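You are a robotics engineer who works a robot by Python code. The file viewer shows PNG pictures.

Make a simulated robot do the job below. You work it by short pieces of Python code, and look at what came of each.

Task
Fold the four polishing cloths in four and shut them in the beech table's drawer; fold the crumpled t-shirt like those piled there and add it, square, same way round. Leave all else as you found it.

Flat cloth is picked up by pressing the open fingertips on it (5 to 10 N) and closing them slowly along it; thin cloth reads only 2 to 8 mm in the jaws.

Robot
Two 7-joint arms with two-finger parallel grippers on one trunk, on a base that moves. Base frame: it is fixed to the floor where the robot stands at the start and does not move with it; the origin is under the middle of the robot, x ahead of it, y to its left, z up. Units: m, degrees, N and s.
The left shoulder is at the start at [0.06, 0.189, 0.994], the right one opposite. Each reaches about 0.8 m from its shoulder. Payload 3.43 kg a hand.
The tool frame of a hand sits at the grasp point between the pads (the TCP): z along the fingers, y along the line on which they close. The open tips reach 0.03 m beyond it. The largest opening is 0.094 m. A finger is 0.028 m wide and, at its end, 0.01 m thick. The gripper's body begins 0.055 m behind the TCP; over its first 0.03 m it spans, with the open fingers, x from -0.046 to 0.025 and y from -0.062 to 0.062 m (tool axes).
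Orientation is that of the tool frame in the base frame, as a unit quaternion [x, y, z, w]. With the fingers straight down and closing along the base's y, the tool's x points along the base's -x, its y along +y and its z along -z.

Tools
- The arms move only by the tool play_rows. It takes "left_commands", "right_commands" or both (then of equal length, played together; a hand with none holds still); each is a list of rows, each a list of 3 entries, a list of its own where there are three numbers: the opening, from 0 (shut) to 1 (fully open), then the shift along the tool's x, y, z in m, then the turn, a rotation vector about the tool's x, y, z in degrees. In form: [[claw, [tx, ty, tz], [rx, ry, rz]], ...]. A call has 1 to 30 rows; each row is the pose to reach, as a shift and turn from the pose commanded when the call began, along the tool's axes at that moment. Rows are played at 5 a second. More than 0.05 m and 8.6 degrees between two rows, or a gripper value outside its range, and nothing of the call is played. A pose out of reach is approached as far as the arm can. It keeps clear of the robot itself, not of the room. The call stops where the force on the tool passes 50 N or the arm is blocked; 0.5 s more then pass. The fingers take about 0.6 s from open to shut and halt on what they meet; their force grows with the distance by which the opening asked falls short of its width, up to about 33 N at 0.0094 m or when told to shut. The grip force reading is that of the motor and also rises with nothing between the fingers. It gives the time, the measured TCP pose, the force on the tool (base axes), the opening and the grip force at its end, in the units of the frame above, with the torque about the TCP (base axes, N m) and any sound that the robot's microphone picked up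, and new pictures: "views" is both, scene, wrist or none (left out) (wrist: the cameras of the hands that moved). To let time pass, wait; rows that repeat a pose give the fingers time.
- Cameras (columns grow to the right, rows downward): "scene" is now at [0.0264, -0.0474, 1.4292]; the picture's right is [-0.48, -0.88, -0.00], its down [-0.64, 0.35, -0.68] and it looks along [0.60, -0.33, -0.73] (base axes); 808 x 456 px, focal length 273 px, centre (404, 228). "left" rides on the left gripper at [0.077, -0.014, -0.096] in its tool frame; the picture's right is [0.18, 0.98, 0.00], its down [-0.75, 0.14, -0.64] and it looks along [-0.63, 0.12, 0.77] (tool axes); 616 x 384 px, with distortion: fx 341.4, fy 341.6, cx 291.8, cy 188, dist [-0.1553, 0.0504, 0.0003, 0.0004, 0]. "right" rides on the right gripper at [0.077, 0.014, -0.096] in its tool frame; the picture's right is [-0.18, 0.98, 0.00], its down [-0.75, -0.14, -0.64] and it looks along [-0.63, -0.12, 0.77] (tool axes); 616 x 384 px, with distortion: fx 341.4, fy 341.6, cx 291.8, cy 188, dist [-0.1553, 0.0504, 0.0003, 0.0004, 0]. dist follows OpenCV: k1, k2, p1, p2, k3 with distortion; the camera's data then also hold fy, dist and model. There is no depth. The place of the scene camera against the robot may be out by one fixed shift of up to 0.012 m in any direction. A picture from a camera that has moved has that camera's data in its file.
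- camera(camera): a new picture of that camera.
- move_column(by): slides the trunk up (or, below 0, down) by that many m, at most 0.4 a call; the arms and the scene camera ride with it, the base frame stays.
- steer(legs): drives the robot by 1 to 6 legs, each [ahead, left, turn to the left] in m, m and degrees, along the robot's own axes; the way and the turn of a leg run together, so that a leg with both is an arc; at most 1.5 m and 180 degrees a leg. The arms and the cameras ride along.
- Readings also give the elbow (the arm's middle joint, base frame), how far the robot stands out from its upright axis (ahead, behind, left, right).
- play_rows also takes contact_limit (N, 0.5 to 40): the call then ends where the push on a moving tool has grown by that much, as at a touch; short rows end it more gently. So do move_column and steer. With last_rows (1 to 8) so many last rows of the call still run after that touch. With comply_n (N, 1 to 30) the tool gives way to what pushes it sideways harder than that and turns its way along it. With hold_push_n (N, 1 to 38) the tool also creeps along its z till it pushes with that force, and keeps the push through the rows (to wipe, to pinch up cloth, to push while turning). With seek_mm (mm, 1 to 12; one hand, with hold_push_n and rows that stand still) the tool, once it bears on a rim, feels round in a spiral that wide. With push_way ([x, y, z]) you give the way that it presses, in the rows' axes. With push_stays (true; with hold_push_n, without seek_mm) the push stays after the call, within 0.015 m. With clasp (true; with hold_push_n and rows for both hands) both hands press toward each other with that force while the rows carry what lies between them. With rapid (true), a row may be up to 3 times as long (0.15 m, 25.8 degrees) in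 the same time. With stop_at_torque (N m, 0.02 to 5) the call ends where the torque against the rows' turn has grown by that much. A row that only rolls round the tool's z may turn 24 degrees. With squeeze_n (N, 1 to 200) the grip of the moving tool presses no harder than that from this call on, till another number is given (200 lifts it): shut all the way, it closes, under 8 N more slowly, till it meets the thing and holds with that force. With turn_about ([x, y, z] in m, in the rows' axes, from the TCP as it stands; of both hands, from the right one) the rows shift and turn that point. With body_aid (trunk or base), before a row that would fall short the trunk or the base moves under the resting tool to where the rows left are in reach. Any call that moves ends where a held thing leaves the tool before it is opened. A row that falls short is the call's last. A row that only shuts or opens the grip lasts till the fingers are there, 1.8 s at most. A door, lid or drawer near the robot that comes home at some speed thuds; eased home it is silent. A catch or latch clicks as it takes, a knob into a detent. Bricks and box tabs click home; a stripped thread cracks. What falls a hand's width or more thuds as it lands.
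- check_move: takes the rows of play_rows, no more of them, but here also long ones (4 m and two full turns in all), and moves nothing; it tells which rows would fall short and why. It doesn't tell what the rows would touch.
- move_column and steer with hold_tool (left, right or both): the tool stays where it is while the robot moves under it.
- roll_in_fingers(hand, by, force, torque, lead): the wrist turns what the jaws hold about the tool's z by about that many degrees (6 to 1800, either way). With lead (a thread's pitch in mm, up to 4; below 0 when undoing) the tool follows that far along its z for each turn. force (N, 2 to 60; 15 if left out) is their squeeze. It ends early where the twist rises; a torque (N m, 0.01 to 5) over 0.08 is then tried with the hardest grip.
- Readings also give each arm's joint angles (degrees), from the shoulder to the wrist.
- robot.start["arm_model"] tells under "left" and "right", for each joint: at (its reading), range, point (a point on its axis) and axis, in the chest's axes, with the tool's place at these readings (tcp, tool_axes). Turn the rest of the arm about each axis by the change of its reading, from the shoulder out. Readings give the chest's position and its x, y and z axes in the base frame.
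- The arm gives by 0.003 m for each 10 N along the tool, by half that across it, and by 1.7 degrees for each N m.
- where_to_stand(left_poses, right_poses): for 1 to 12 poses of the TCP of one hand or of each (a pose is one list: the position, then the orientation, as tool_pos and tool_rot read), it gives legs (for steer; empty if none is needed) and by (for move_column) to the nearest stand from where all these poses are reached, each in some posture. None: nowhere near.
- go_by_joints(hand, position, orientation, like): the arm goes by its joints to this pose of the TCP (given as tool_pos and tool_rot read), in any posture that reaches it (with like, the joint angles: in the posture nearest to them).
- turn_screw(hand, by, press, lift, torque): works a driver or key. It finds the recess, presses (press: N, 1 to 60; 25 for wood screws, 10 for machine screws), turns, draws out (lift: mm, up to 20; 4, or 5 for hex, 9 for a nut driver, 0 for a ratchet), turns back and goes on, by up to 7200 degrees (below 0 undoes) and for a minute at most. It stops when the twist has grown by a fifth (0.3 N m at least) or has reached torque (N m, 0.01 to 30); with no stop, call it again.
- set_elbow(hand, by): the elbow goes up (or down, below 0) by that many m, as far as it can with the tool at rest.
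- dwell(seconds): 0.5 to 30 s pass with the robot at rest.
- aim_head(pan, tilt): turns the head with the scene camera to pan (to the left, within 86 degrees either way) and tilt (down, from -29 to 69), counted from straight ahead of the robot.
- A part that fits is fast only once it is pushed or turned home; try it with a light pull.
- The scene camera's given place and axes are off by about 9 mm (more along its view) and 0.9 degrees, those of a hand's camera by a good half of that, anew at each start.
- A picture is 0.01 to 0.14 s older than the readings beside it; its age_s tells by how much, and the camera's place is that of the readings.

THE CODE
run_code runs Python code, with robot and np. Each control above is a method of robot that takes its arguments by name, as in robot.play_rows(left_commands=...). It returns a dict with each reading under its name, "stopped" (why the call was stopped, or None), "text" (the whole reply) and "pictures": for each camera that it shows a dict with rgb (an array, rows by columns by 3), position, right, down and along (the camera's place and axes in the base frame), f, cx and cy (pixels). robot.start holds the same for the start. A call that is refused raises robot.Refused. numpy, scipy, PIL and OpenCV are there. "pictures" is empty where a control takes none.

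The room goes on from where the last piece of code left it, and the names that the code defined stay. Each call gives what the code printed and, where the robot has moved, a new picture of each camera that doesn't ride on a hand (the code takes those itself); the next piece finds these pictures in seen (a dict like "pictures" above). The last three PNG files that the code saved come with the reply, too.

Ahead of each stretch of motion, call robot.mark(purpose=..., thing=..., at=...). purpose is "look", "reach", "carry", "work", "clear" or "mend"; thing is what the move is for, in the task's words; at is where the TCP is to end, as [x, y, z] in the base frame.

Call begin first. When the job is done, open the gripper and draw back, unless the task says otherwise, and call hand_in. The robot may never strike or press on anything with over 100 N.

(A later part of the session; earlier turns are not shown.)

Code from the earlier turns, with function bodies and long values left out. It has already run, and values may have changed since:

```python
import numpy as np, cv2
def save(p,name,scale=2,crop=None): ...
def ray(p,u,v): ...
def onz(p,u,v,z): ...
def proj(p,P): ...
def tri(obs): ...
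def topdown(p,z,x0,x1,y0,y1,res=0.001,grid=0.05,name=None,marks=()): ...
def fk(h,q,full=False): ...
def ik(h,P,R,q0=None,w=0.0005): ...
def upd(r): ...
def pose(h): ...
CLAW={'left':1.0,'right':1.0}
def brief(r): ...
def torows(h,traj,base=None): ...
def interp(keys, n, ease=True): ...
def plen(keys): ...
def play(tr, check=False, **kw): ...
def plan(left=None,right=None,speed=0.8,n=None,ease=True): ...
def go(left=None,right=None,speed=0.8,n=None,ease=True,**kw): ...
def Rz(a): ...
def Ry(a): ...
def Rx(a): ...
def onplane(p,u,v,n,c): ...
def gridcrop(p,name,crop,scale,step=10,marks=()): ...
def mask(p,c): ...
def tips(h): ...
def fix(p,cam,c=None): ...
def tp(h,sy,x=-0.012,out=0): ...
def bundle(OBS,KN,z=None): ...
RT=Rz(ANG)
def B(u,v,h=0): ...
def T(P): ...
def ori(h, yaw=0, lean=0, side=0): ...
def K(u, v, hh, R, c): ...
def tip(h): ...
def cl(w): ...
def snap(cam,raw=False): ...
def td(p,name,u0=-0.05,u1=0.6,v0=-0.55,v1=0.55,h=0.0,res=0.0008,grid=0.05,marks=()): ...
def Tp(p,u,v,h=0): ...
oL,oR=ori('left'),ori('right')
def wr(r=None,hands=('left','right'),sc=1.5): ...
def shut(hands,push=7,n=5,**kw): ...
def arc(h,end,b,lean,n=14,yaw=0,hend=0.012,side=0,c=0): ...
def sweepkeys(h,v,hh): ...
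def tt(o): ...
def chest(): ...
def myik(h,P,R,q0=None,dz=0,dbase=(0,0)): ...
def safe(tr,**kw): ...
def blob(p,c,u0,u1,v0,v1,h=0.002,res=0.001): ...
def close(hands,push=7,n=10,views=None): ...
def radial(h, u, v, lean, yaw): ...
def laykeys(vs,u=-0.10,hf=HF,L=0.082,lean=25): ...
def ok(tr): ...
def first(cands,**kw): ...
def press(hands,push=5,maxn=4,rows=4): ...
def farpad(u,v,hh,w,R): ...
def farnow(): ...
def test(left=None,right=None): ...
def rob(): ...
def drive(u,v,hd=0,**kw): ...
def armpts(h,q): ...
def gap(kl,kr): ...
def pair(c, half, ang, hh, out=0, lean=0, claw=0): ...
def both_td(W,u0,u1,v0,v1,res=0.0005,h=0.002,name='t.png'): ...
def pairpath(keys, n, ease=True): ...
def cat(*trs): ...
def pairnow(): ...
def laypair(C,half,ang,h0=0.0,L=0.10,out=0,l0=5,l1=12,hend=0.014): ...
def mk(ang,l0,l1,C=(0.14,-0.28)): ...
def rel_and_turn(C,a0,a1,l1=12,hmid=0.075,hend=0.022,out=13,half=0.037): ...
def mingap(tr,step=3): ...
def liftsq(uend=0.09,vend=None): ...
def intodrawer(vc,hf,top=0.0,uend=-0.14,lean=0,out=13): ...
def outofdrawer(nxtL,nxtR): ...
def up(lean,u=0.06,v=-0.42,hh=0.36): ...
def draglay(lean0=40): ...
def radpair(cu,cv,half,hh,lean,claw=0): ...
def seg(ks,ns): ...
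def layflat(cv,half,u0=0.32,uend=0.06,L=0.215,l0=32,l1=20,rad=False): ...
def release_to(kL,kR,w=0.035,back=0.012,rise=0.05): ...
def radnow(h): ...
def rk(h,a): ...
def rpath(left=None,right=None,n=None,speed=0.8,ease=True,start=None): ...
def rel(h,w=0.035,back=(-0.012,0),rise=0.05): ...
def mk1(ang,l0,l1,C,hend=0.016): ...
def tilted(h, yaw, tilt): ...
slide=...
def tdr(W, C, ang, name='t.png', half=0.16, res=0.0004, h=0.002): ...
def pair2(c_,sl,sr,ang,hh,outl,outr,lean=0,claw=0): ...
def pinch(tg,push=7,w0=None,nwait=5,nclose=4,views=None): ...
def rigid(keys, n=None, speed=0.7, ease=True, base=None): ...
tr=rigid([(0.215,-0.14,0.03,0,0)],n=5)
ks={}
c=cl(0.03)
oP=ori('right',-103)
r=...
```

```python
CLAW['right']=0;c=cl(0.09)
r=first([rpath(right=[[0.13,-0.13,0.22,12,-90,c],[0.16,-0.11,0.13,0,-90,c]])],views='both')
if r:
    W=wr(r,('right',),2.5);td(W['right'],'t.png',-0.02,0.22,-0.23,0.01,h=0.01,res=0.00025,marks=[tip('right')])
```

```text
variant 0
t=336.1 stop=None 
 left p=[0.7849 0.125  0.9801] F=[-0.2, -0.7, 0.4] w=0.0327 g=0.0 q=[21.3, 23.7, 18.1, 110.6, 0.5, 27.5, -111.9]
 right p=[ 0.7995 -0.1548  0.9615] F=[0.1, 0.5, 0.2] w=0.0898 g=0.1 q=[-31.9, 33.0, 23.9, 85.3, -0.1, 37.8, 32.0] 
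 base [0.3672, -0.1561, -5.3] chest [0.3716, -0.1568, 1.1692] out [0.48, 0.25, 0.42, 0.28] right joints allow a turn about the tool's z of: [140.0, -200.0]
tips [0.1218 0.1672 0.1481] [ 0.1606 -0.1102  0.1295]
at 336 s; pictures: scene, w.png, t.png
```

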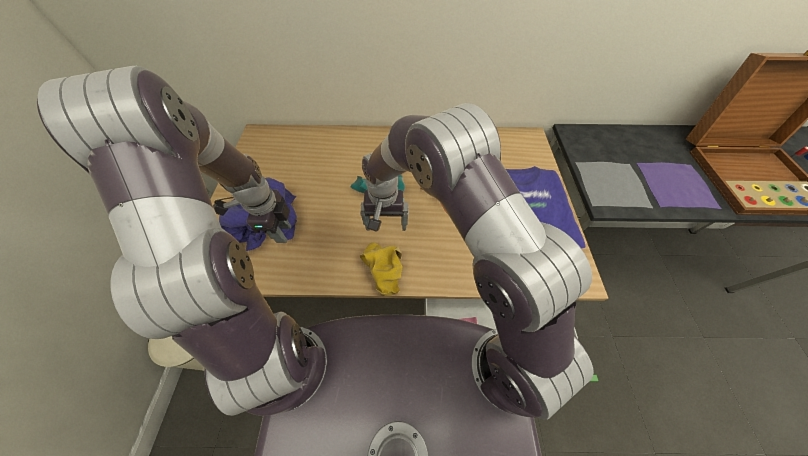

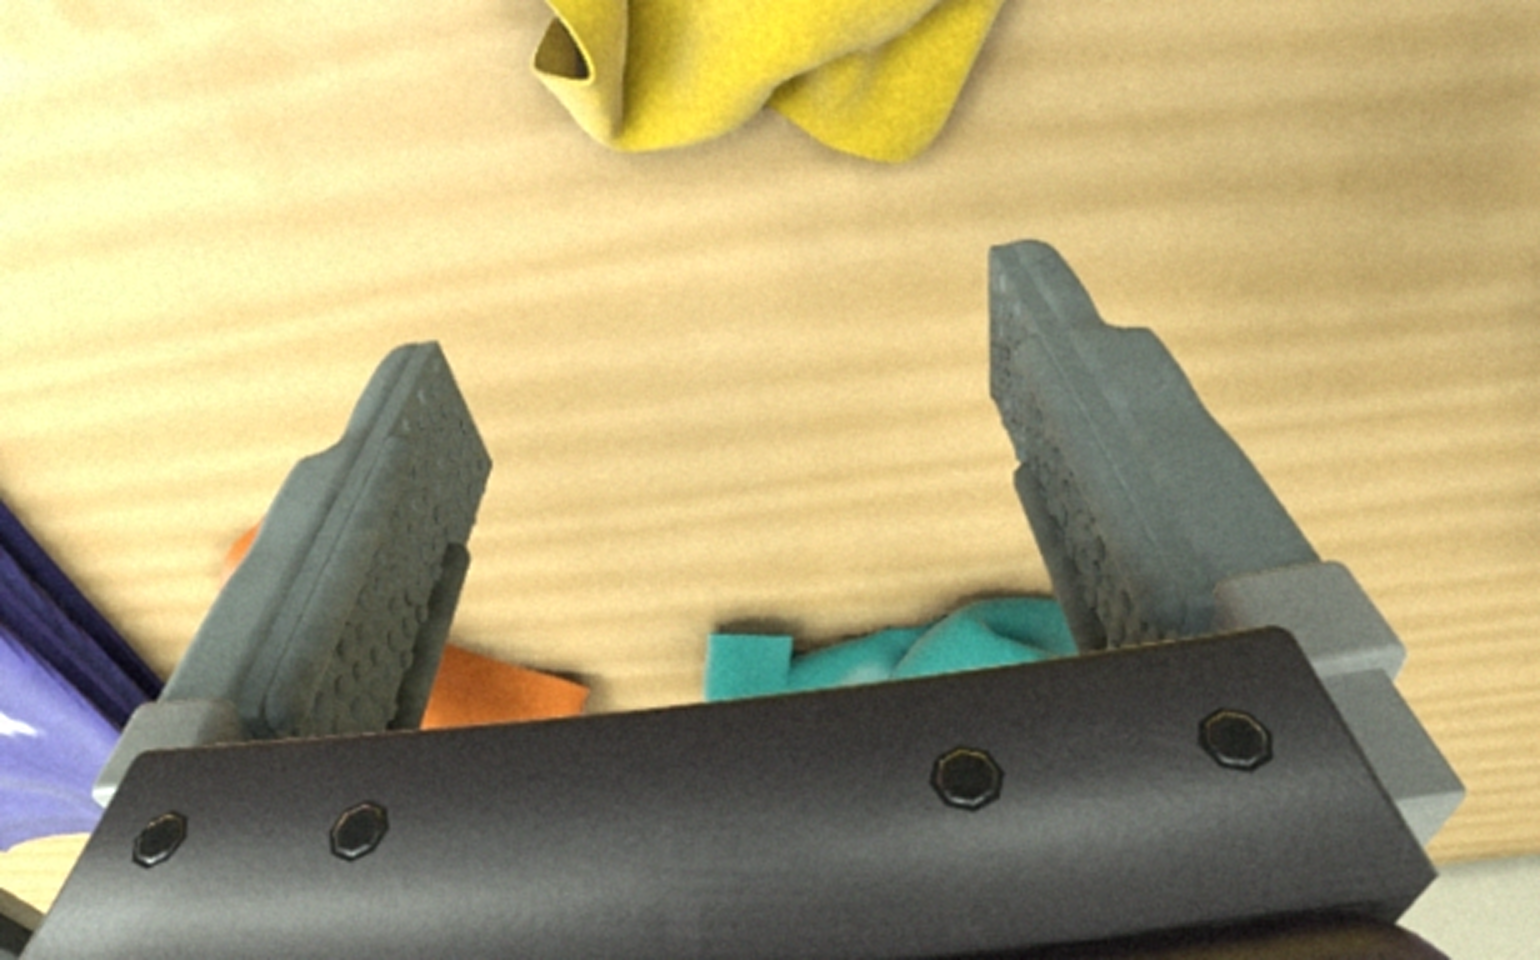

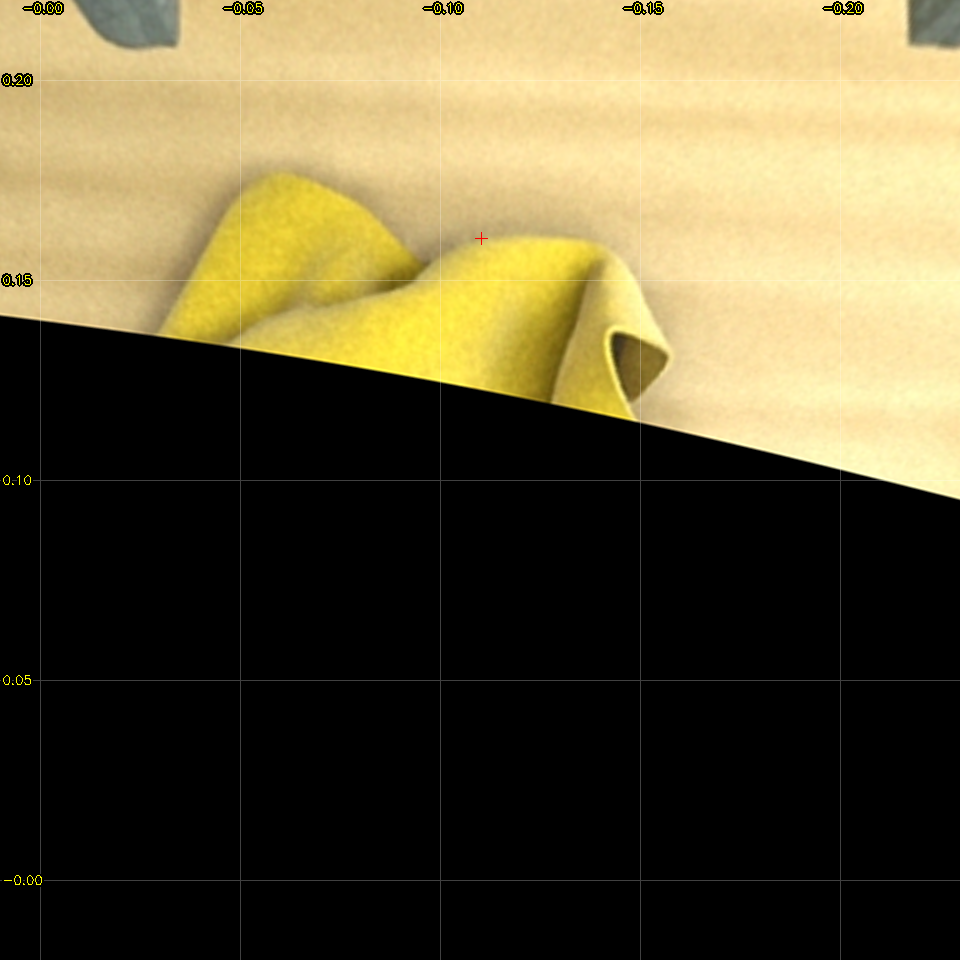

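```python
import inspect
p=snap('scene')
save(p,'s.png',2)
```

```text
at 336 s; pictures: s.png
```

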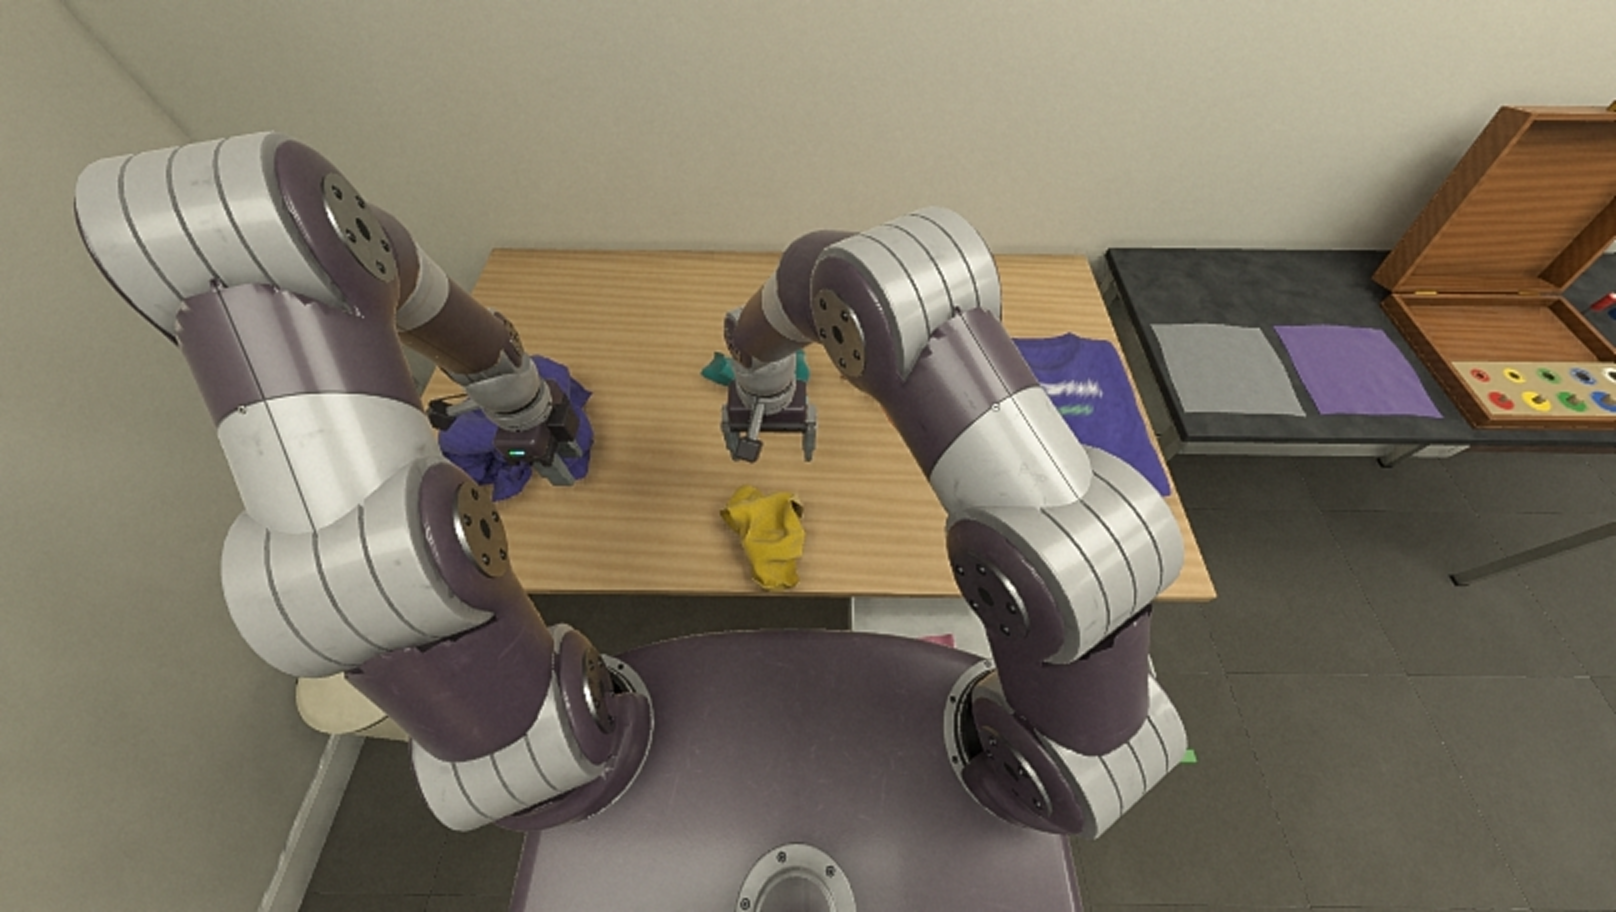

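```python
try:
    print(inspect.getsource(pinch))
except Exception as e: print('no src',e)
import dis
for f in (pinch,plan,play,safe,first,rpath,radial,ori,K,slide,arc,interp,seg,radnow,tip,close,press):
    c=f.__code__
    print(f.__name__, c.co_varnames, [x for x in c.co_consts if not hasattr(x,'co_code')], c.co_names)
save(p,'s.png',8,(345,230,425,305))
W=wr()
```

```text
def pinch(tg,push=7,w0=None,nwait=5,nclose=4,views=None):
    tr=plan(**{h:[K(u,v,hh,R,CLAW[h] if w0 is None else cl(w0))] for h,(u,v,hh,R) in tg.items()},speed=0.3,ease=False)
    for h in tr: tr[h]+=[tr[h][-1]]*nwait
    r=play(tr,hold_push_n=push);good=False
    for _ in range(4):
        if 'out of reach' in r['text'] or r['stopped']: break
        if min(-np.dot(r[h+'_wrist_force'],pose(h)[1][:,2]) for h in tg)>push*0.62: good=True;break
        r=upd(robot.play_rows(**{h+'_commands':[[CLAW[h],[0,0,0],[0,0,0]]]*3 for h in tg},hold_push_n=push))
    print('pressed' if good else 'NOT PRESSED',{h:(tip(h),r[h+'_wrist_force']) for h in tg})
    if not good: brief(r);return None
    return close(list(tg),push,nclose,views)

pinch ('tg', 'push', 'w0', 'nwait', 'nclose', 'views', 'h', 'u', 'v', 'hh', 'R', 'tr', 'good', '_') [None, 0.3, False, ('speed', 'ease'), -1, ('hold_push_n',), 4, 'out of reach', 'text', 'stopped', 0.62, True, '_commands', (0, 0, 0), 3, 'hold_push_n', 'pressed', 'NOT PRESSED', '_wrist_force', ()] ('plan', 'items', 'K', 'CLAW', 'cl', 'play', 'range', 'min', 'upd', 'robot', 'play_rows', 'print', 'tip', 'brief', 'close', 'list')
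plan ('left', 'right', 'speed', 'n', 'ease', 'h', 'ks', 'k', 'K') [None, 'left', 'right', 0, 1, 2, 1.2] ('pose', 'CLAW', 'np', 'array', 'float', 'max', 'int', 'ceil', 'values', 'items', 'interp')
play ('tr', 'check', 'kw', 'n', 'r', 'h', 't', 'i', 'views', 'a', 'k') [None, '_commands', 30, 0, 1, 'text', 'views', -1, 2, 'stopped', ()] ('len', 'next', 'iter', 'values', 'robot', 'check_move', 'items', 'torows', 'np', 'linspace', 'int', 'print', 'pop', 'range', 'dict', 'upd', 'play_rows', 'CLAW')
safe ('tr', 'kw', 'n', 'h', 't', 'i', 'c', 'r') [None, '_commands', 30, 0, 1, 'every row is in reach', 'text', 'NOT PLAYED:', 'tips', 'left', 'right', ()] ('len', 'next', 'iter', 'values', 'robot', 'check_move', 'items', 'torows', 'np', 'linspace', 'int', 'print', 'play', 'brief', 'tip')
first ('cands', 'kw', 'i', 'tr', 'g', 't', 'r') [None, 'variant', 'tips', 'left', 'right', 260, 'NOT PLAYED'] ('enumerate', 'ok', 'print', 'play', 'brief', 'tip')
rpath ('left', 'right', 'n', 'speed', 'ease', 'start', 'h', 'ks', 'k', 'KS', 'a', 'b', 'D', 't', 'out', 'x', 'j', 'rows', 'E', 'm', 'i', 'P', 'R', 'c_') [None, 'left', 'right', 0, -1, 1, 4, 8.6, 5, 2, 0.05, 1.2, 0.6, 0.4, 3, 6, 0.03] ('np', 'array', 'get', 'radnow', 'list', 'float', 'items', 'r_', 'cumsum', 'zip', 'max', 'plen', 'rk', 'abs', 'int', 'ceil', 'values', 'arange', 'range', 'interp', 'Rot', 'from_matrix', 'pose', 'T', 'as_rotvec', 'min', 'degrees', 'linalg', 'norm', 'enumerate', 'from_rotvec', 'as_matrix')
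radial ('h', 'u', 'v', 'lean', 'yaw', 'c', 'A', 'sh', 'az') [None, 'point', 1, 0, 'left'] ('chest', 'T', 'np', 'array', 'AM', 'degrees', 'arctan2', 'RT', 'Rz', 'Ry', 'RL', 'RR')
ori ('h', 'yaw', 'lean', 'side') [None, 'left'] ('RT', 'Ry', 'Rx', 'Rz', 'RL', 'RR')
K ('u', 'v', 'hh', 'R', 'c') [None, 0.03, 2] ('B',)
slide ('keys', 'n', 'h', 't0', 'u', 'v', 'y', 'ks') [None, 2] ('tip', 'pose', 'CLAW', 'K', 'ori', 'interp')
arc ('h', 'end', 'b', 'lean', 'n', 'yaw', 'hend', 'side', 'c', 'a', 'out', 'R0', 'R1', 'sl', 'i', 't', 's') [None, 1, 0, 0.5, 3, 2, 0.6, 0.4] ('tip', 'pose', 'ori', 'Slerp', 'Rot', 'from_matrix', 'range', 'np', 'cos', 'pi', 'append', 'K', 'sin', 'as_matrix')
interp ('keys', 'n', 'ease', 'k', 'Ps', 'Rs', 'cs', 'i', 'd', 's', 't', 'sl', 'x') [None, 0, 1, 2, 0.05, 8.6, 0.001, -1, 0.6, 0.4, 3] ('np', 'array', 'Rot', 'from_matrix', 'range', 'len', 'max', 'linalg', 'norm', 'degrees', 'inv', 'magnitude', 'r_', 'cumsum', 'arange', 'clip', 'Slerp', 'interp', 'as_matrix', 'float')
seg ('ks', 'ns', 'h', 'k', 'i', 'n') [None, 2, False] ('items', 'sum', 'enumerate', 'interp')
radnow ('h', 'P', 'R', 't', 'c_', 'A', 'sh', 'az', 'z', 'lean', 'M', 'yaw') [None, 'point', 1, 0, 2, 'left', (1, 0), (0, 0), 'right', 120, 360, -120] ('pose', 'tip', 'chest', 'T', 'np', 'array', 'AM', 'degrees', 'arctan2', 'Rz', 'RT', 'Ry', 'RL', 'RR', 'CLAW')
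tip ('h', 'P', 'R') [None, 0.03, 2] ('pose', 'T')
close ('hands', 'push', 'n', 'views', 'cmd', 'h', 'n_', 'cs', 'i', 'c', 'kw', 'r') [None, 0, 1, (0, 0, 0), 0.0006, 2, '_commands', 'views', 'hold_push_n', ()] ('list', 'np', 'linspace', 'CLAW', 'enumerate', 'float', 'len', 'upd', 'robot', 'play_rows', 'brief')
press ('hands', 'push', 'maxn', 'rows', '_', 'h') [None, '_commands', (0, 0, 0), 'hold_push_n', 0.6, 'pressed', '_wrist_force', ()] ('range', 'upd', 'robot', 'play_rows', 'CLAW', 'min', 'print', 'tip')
at 336 s; pictures: s.png, w.png
```

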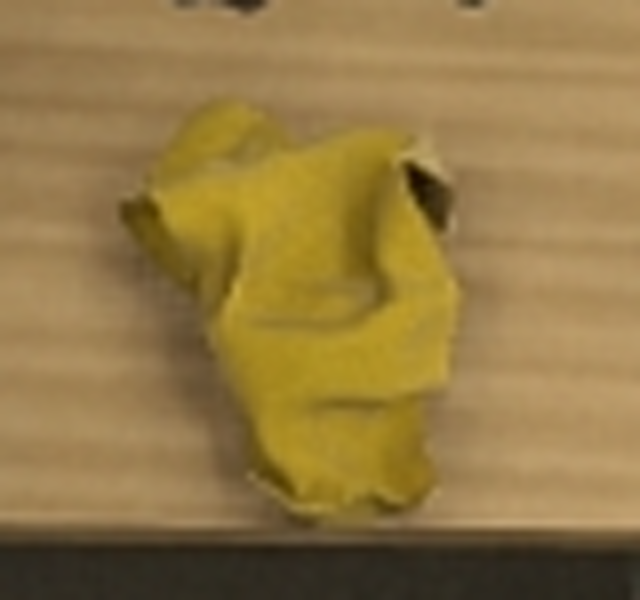

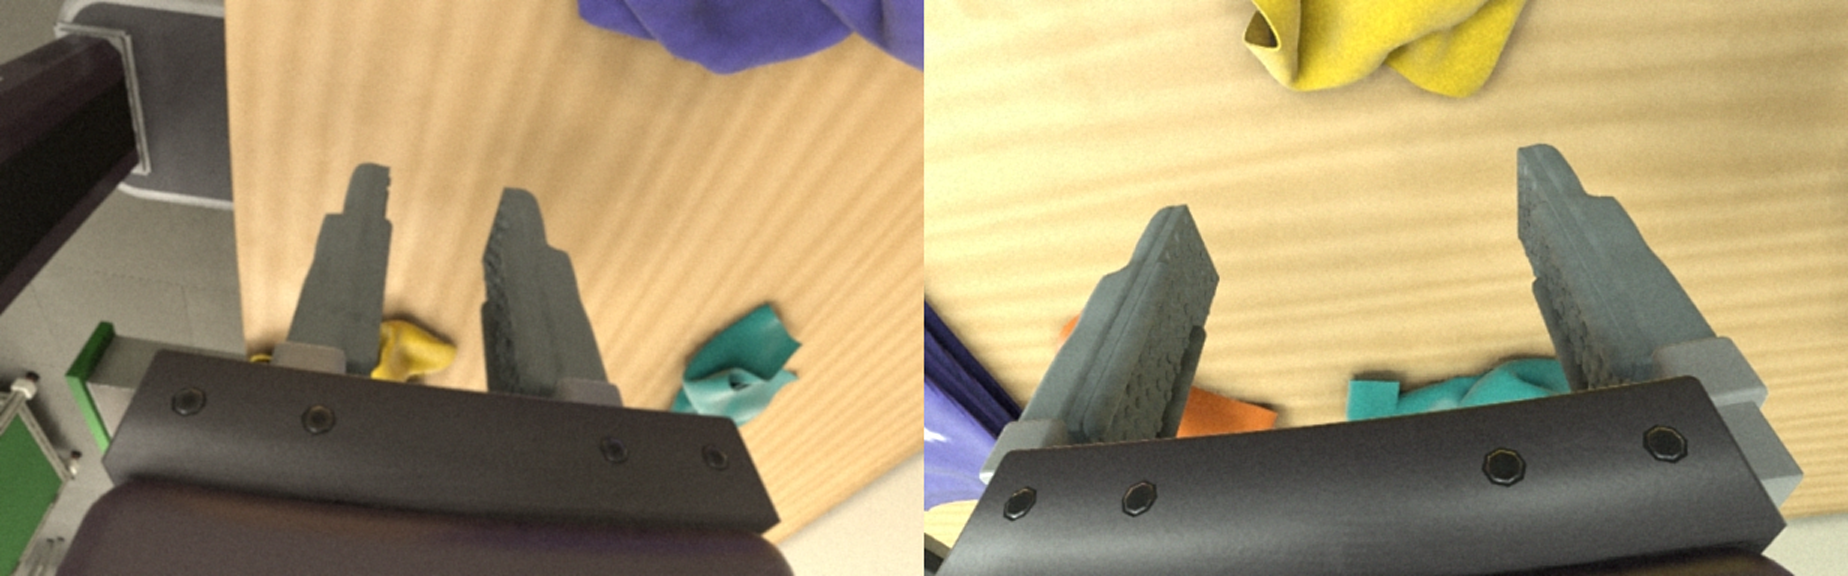

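```python
robot.mark(purpose='reach',thing='yellow polishing cloth',at=list(map(float,B(0.035,-0.115,0.17))))
r=first([rpath(right=[[0.035,-0.115,0.14,le,-90,cl(0.09)]]) for le in(0,-5,5,10)],views='wrist')
W=wr(r,('right',),2.6)
td(W['right'],'t.png',-0.03,0.22,-0.22,0.03,0.01,0.00025,0.02)
```

```text
variant 0
t=337.4 stop=None 
 left p=[0.7847 0.125  0.9802] F=[0.1, -0.5, 0.5] w=0.0327 g=0.0 q=[21.3, 22.9, 20.3, 109.1, 0.4, 27.6, -111.9]
 right p=[ 0.6732 -0.1486  0.9725] F=[-0.3, 0.3, 0.3] w=0.0898 g=0.0 q=[-42.8, 16.5, 29.3, 109.5, -0.1, 24.5, 42.9] 
 base [0.3672, -0.1561, -5.3] chest [0.3707, -0.1566, 1.171] out [0.44, 0.25, 0.42, 0.28] right joints allow a turn about the tool's z of: [130.0, -210.0]
tips [0.1216 0.1672 0.1482] [ 0.0343 -0.1149  0.1405]
at 337 s; pictures: scene, w.png, t.png
```

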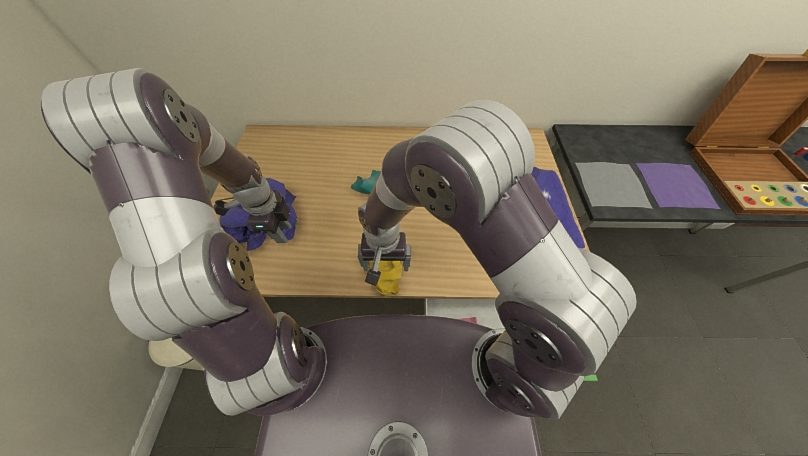

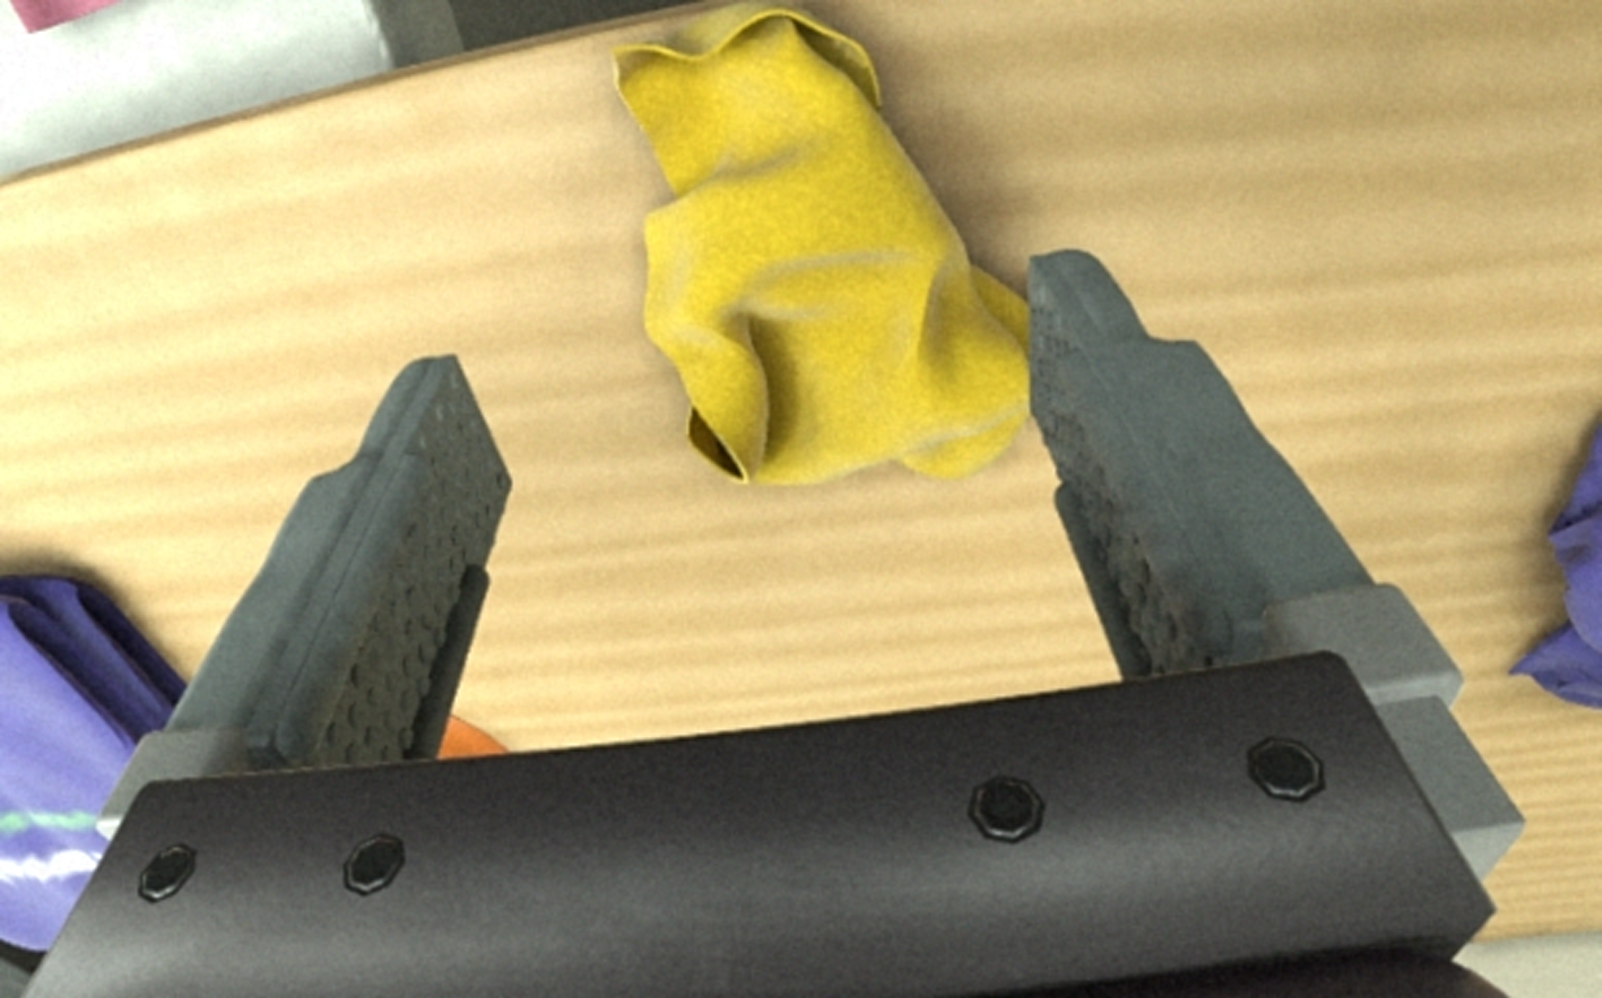

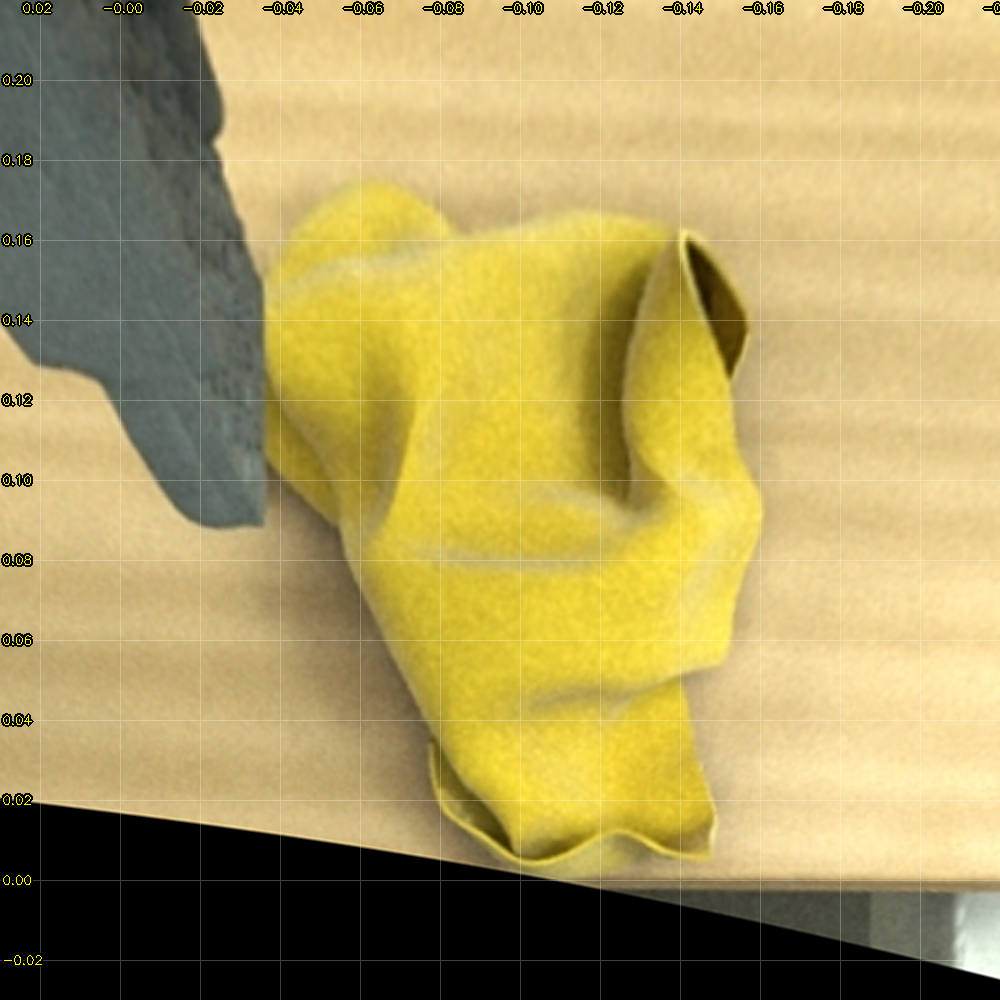

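```python
robot.mark(purpose='reach',thing='yellow polishing cloth, corner',at=list(map(float,B(0.026,-0.123,0.03))))
R_=ori('right',-90)
r=first([plan(right=[K(0.026,-0.123,0.06,R_,cl(0.04)),K(0.026,-0.123,0.028,R_,cl(0.034))])],views='wrist')
W=wr(r,('right',),2.2)
```

```text
variant 0
t=338.6 stop=None 
 left p=[0.7849 0.125  0.9801] F=[-0.2, -0.6, 0.3] w=0.0327 g=0.1 q=[21.3, 22.8, 20.3, 109.3, 0.4, 27.5, -111.9]
 right p=[ 0.6646 -0.1557  0.8596] F=[0.4, 0.3, 0.6] w=0.0327 g=0.2 q=[-42.7, 31.8, 37.9, 102.4, 1.2, 7.6, 41.5] 
 base [0.3672, -0.1561, -5.3] chest [0.3712, -0.1564, 1.1712] out [0.44, 0.25, 0.42, 0.28] right joints allow a turn about the tool's z of: [130.0, -210.0]
tips [0.1218 0.1672 0.1481] [ 0.0263 -0.1226  0.0276]
at 339 s; pictures: scene, w.png
```

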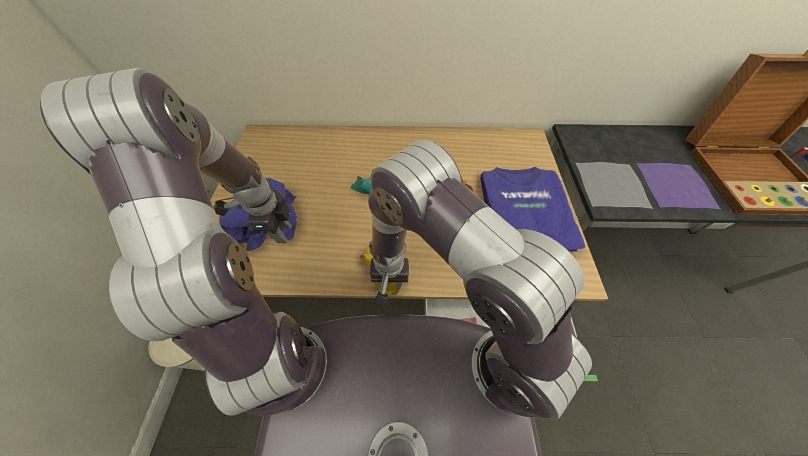

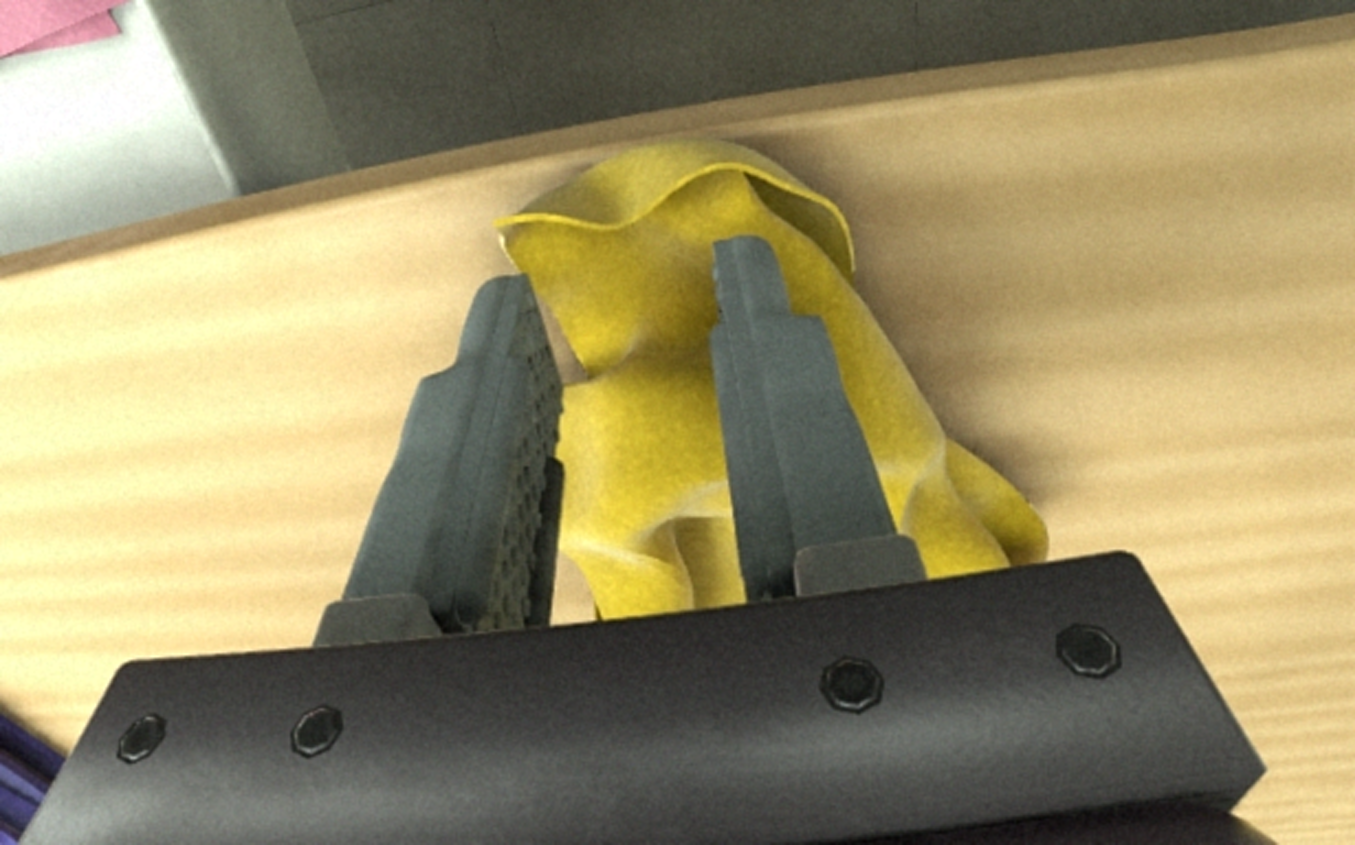

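```python
p1=W['right'];p0=dict(p1);p0['position']=np.array(p1['position'])+B(0.0343,-0.1149,0.1405)-B(*tip('right'))
for a,b in [((615,48),(497,222)),((700,58),(610,228)),((775,12),(725,167)),((865,52),(838,207)),((880,105),(852,272)),((678,195),(590,378))]:
    X,e=tri([(p0,a[0]/2.6-0.3,a[1]/2.6-0.3),(p1,b[0]/2.2-0.3,b[1]/2.2-0.3)]);print(T(X),e)
```

```text
[ 0.0015 -0.1425  0.0283] [array([0.5, 0.1]), array([-0.9, -0.1])]
[ 0.0092 -0.1229  0.023 ] [array([-0.3,  0. ]), array([ 0.5, -0. ])]
[ 0.0015 -0.1011  0.0229] [array([ 0.8, -0.4]), array([-1.4,  0.6])]
[ 0.0176 -0.0791  0.0131] [array([ 0.6, -0.5]), array([-1.1,  0.7])]
[ 0.0323 -0.0768  0.0143] [array([ 0.6, -0.4]), array([-1. ,  0.6])]
[ 0.0471 -0.137   0.017 ] [array([ 1.3, -0.1]), array([-2. ,  0.2])]
at 339 s; pictures: none, as the robot has not moved
```

```python
robot.mark(purpose='reach',thing='yellow polishing cloth, corner',at=list(map(float,B(0.008,-0.128,0.034))))
r=first([plan(right=[K(0.022,-0.124,0.048,ori('right',-80),cl(0.036)),K(0.008,-0.128,0.048,ori('right',-8),cl(0.04)),K(0.008,-0.128,0.035,ori('right',0),cl(0.04)),K(0.008,-0.128,0.005,ori('right',0),cl(0.04))],speed=0.9)],views='wrist')
W=wr(r,('right',),2.2)
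```

```text
variant 0
t=342.1 stop=None 
 left p=[0.785  0.125  0.9801] F=[-0.5, -0.7, 0.1] w=0.0327 g=0.1 q=[21.3, 22.8, 20.3, 109.3, 0.4, 27.5, -111.8]
 right p=[ 0.6459 -0.1591  0.8369] F=[0.0, 0.6, 0.3] w=0.0386 g=0.0 q=[-44.6, 34.1, 40.9, 101.9, -3.1, 3.3, -42.4] 
 base [0.3672, -0.1561, -5.3] chest [0.3713, -0.1564, 1.1712] out [0.44, 0.25, 0.42, 0.28] right joints allow a turn about the tool's z of: [360.0, -290.0]
tips [0.1218 0.1673 0.1481] [ 0.008  -0.1279  0.0049]
at 342 s; pictures: scene, w.png
```

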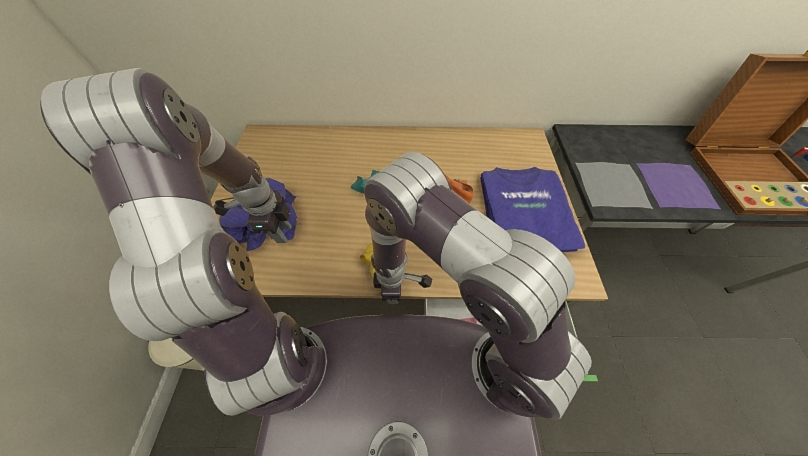

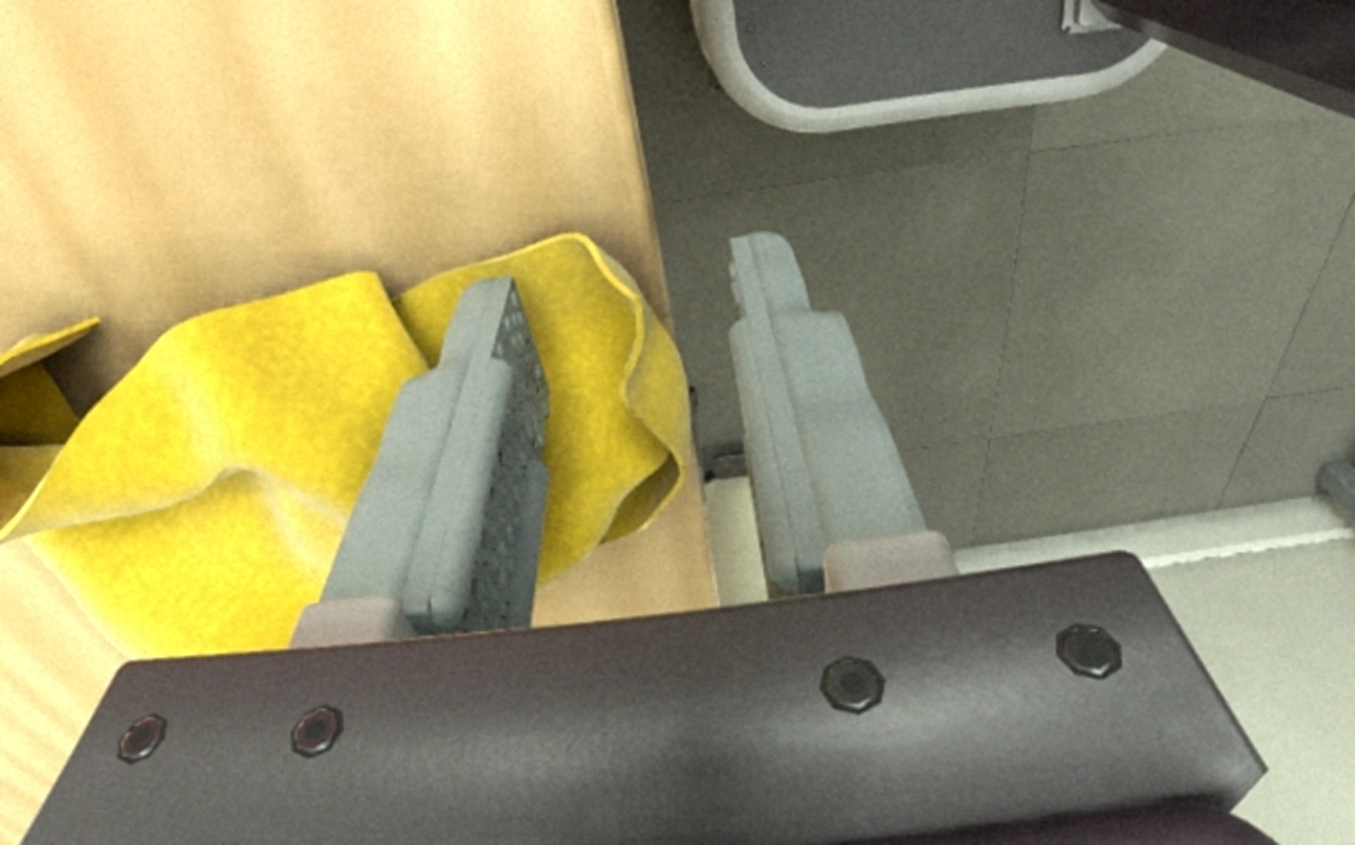

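```python
R_=ori('right',0)
tr={'right':[K(0.009,-0.129,0.003,R_,c_) for c_ in (cl(0.028),cl(0.016),cl(0.006),0,0,0)]}
r=play(tr,views='wrist');brief(r)
W=wr(r,('right',),2.0)
```

```text
t=343.5 stop=None 
 left p=[0.7847 0.1249 0.9801] F=[-0.3, -0.7, 0.2] w=0.0327 g=0.0 q=[21.3, 22.8, 20.3, 109.2, 0.4, 27.5, -111.9]
 right p=[ 0.6469 -0.1609  0.8353] F=[0.2, 0.4, 2.2] w=0.0023 g=33.1 q=[-43.9, 34.3, 41.0, 101.9, 2.1, 2.8, -47.7] 
 base [0.3672, -0.1561, -5.3] chest [0.3709, -0.1565, 1.1712] out [0.44, 0.25, 0.42, 0.28] right joints allow a turn about the tool's z of: [360.0, -290.0]
at 344 s; pictures: scene, w.png
```

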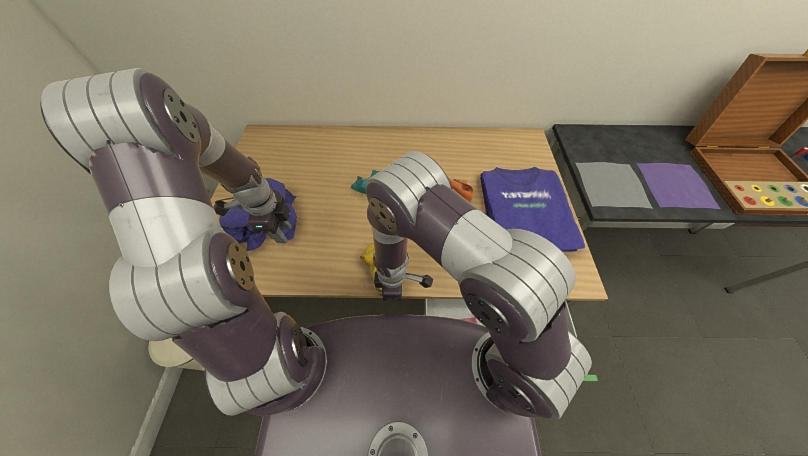

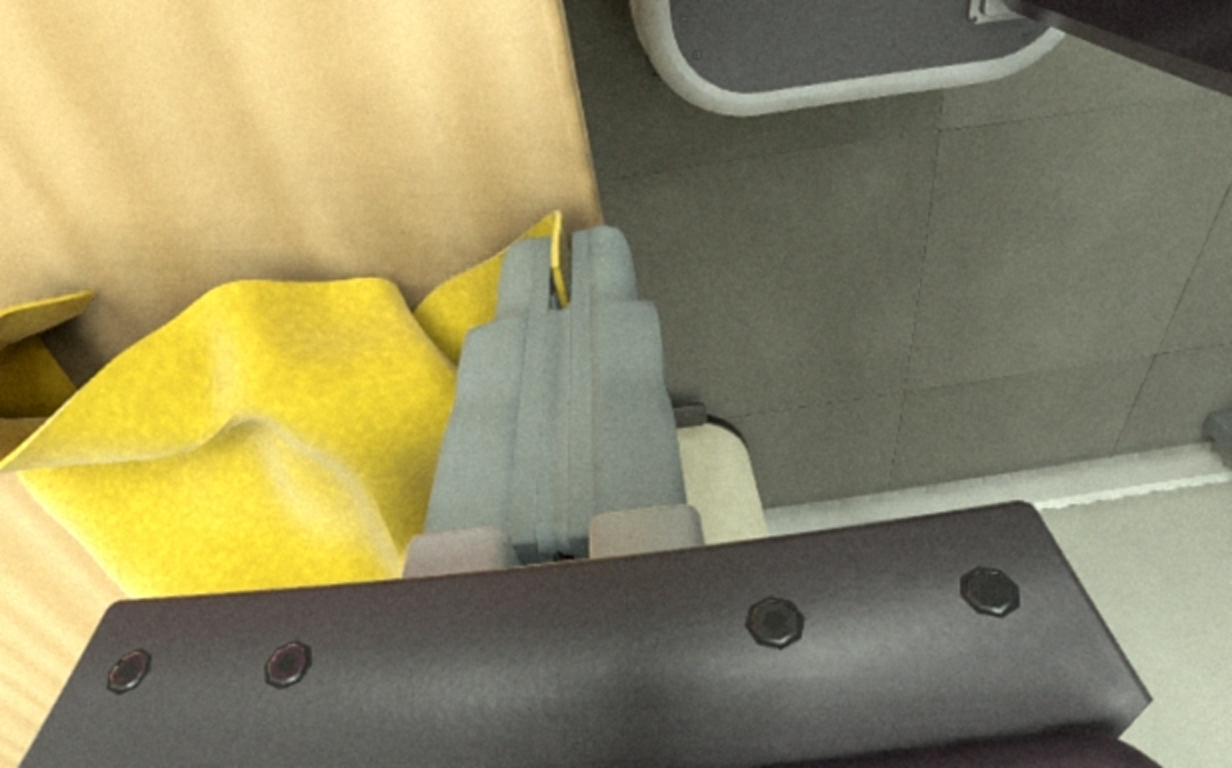

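```python
for yw in (0,20,45,70,90):
    for ti in (45,60,75,90):
        R_=tilted('left',yw,ti);z=RT.T@R_[:,2]
        out=[]
        for back in (0.05,0.17):
            t_=np.array([0.2,-0.15,0.16])-back*np.array([z[0],z[1],0])/np.hypot(z[0],z[1])
            k=K(*t_,R_,1);out.append(myik('left',k[0],k[1]))
        print(yw,ti,out)
for le in (20,30,40,50):
    k=rk('right',[0.2,-0.17,0.37,le,0,0]);print(le,myik('right',k[0],k[1]))
print(robot.start['arm_model']['left']['range'])
```

```text
0 45 [(array([   4.,   35.,   25.,   90.,   62.,   53., -143.]), np.float64(0.0), np.float64(0.0)), (array([  19.,   55.,  -12.,  110.,   52.,   55., -150.]), np.float64(0.0049), np.float64(3.6))]
0 60 [(array([   6.,   57.,  -12.,  116.,   75.,   55., -160.]), np.float64(0.0069), np.float64(8.7)), (array([  21.,   57.,  -12.,  114.,   63.,   55., -160.]), np.float64(0.0165), np.float64(14.4))]
0 75 [(array([   6.,   59.,  -12.,  118.,   82.,   55., -165.]), np.float64(0.0126), np.float64(22.1)), (array([  22.,   59.,  -12.,  117.,   69.,   55., -166.]), np.float64(0.0254), np.float64(26.9))]
0 90 [(array([   6.,   60.,  -12.,  119.,   86.,   55., -167.]), np.float64(0.016), np.float64(36.3)), (array([  22.,   61.,  -12.,  119.,   74.,   55., -169.]), np.float64(0.0314), np.float64(40.2))]
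20 45 [(array([   2.,   15.,   48.,   94.,   84.,   42., -148.]), np.float64(0.0), np.float64(0.0)), (array([  23.,   17.,   42.,  103.,   70.,   49., -155.]), np.float64(0.0), np.float64(0.0))]
20 60 [(array([   7.,   11.,   67.,   81.,   90.,   55., -156.]), np.float64(0.0017), np.float64(2.5)), (array([  28.,   53.,  -12.,  133.,   78.,   55., -172.]), np.float64(0.0013), np.float64(6.0))]
20 75 [(array([   6.,   -4.,   95.,   62.,   95.,   55., -151.]), np.float64(0.0137), np.float64(15.1)), (array([  28.,   55.,  -12.,  133.,   80.,   55., -172.]), np.float64(0.0036), np.float64(20.8))]
20 90 [(array([   4.,   -3.,   95.,   62.,  102.,   55., -155.]), np.float64(0.0262), np.float64(28.1)), (array([  28.,   57.,  -12.,  133.,   81.,   55., -172.]), np.float64(0.0046), np.float64(35.6))]
45 45 [(array([  -9.,  -18.,   83.,   89.,  116.,   28., -147.]), np.float64(0.0), np.float64(0.0)), (array([  15.,  -18.,   71.,  118.,  111.,   41., -168.]), np.float64(0.0), np.float64(0.0))]
45 60 [(array([  -3.,   -5.,   79.,   97.,  133.,   53., -172.]), np.float64(0.0), np.float64(0.0)), (array([  25.,  -18.,   84.,  109.,  105.,   55., -172.]), np.float64(0.0042), np.float64(3.6))]
45 75 [(array([  -2.,  -14.,   95.,   84.,  132.,   55., -168.]), np.float64(0.0124), np.float64(9.5)), (array([  24.,  -18.,   86.,  105.,  106.,   55., -172.]), np.float64(0.014), np.float64(18.0))]
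45 90 [(array([  -4.,  -14.,   95.,   83.,  134.,   55., -168.]), np.float64(0.0309), np.float64(23.1)), (array([  22.,  -18.,   90.,  100.,  108.,   55., -171.]), np.float64(0.0267), np.float64(32.3))]
70 45 [(array([-30.,   5.,  50., 117.,  11., -37.,  -2.]), np.float64(0.0), np.float64(0.0)), (array([-40., -18.,  67., 133.,  19., -47.,   1.]), np.float64(0.0), np.float64(0.0))]
70 60 [(array([-32.,   6.,  63., 113.,  11., -63.,   1.]), np.float64(0.0), np.float64(0.0)), (array([ -15.,  -18.,   72.,  130.,  164.,   55., -172.]), np.float64(0.0227), np.float64(14.1))]
70 75 [(array([-33.,  12.,  76., 102.,  13., -86.,   2.]), np.float64(0.0), np.float64(0.0)), (array([ -15.,  -18.,   75.,  126.,  164.,   55., -172.]), np.float64(0.0403), np.float64(25.2))]
70 90 [(array([ -17.,  -18.,   95.,   90.,  164.,   55., -172.]), np.float64(0.04), np.float64(25.1)), (array([ -16.,  -18.,   80.,  119.,  164.,   55., -172.]), np.float64(0.0601), np.float64(37.2))]
90 45 [(array([-45.,   9.,  49., 110.,  56., -37., -15.]), np.float64(0.0), np.float64(0.0)), (array([-70.,   1.,  53., 122.,  73., -44.,  -5.]), np.float64(0.0), np.float64(0.0))]
90 60 [(array([-51.,  11.,  60., 105.,  53., -57.,  -4.]), np.float64(0.0), np.float64(0.0)), (array([-80.,   7.,  63., 115.,  77., -61.,   5.]), np.float64(0.0), np.float64(0.0))]
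90 75 [(array([-56.,  18.,  69.,  95.,  55., -77.,   2.]), np.float64(0.0), np.float64(0.0)), (array([-87.,  19.,  68., 104.,  84., -76.,  12.]), np.float64(0.0), np.float64(0.0))]
90 90 [(array([-57.,  30.,  74.,  82.,  57., -94.,   6.]), np.float64(0.0), np.float64(0.0)), (array([-89.,  34.,  71.,  92.,  89., -90.,  16.]), np.float64(0.0), np.float64(0.0))]
20 (array([-22.,   4.,  15.,  94.,   0.,  47., -68.]), np.float64(0.0), np.float64(0.0))
30 (array([-22.,  -3.,  18., 103.,   0.,  31., -68.]), np.float64(0.0), np.float64(0.0))
40 (array([-22.,  -8.,  21., 112.,   0.,  16., -68.]), np.float64(0.0), np.float64(0.0))
50 (array([-22., -14.,  26., 118.,  -8.,  -1., -59.]), np.float64(0.0), np.float64(0.0))
[[-129.0, 129.0], [-18.0, 155.0], [-26.0, 95.0], [2.0, 147.0], [-164.0, 164.0], [-115.0, 55.0], [-172.0, 172.0]]
at 344 s; pictures: none, as the robot has not moved
```

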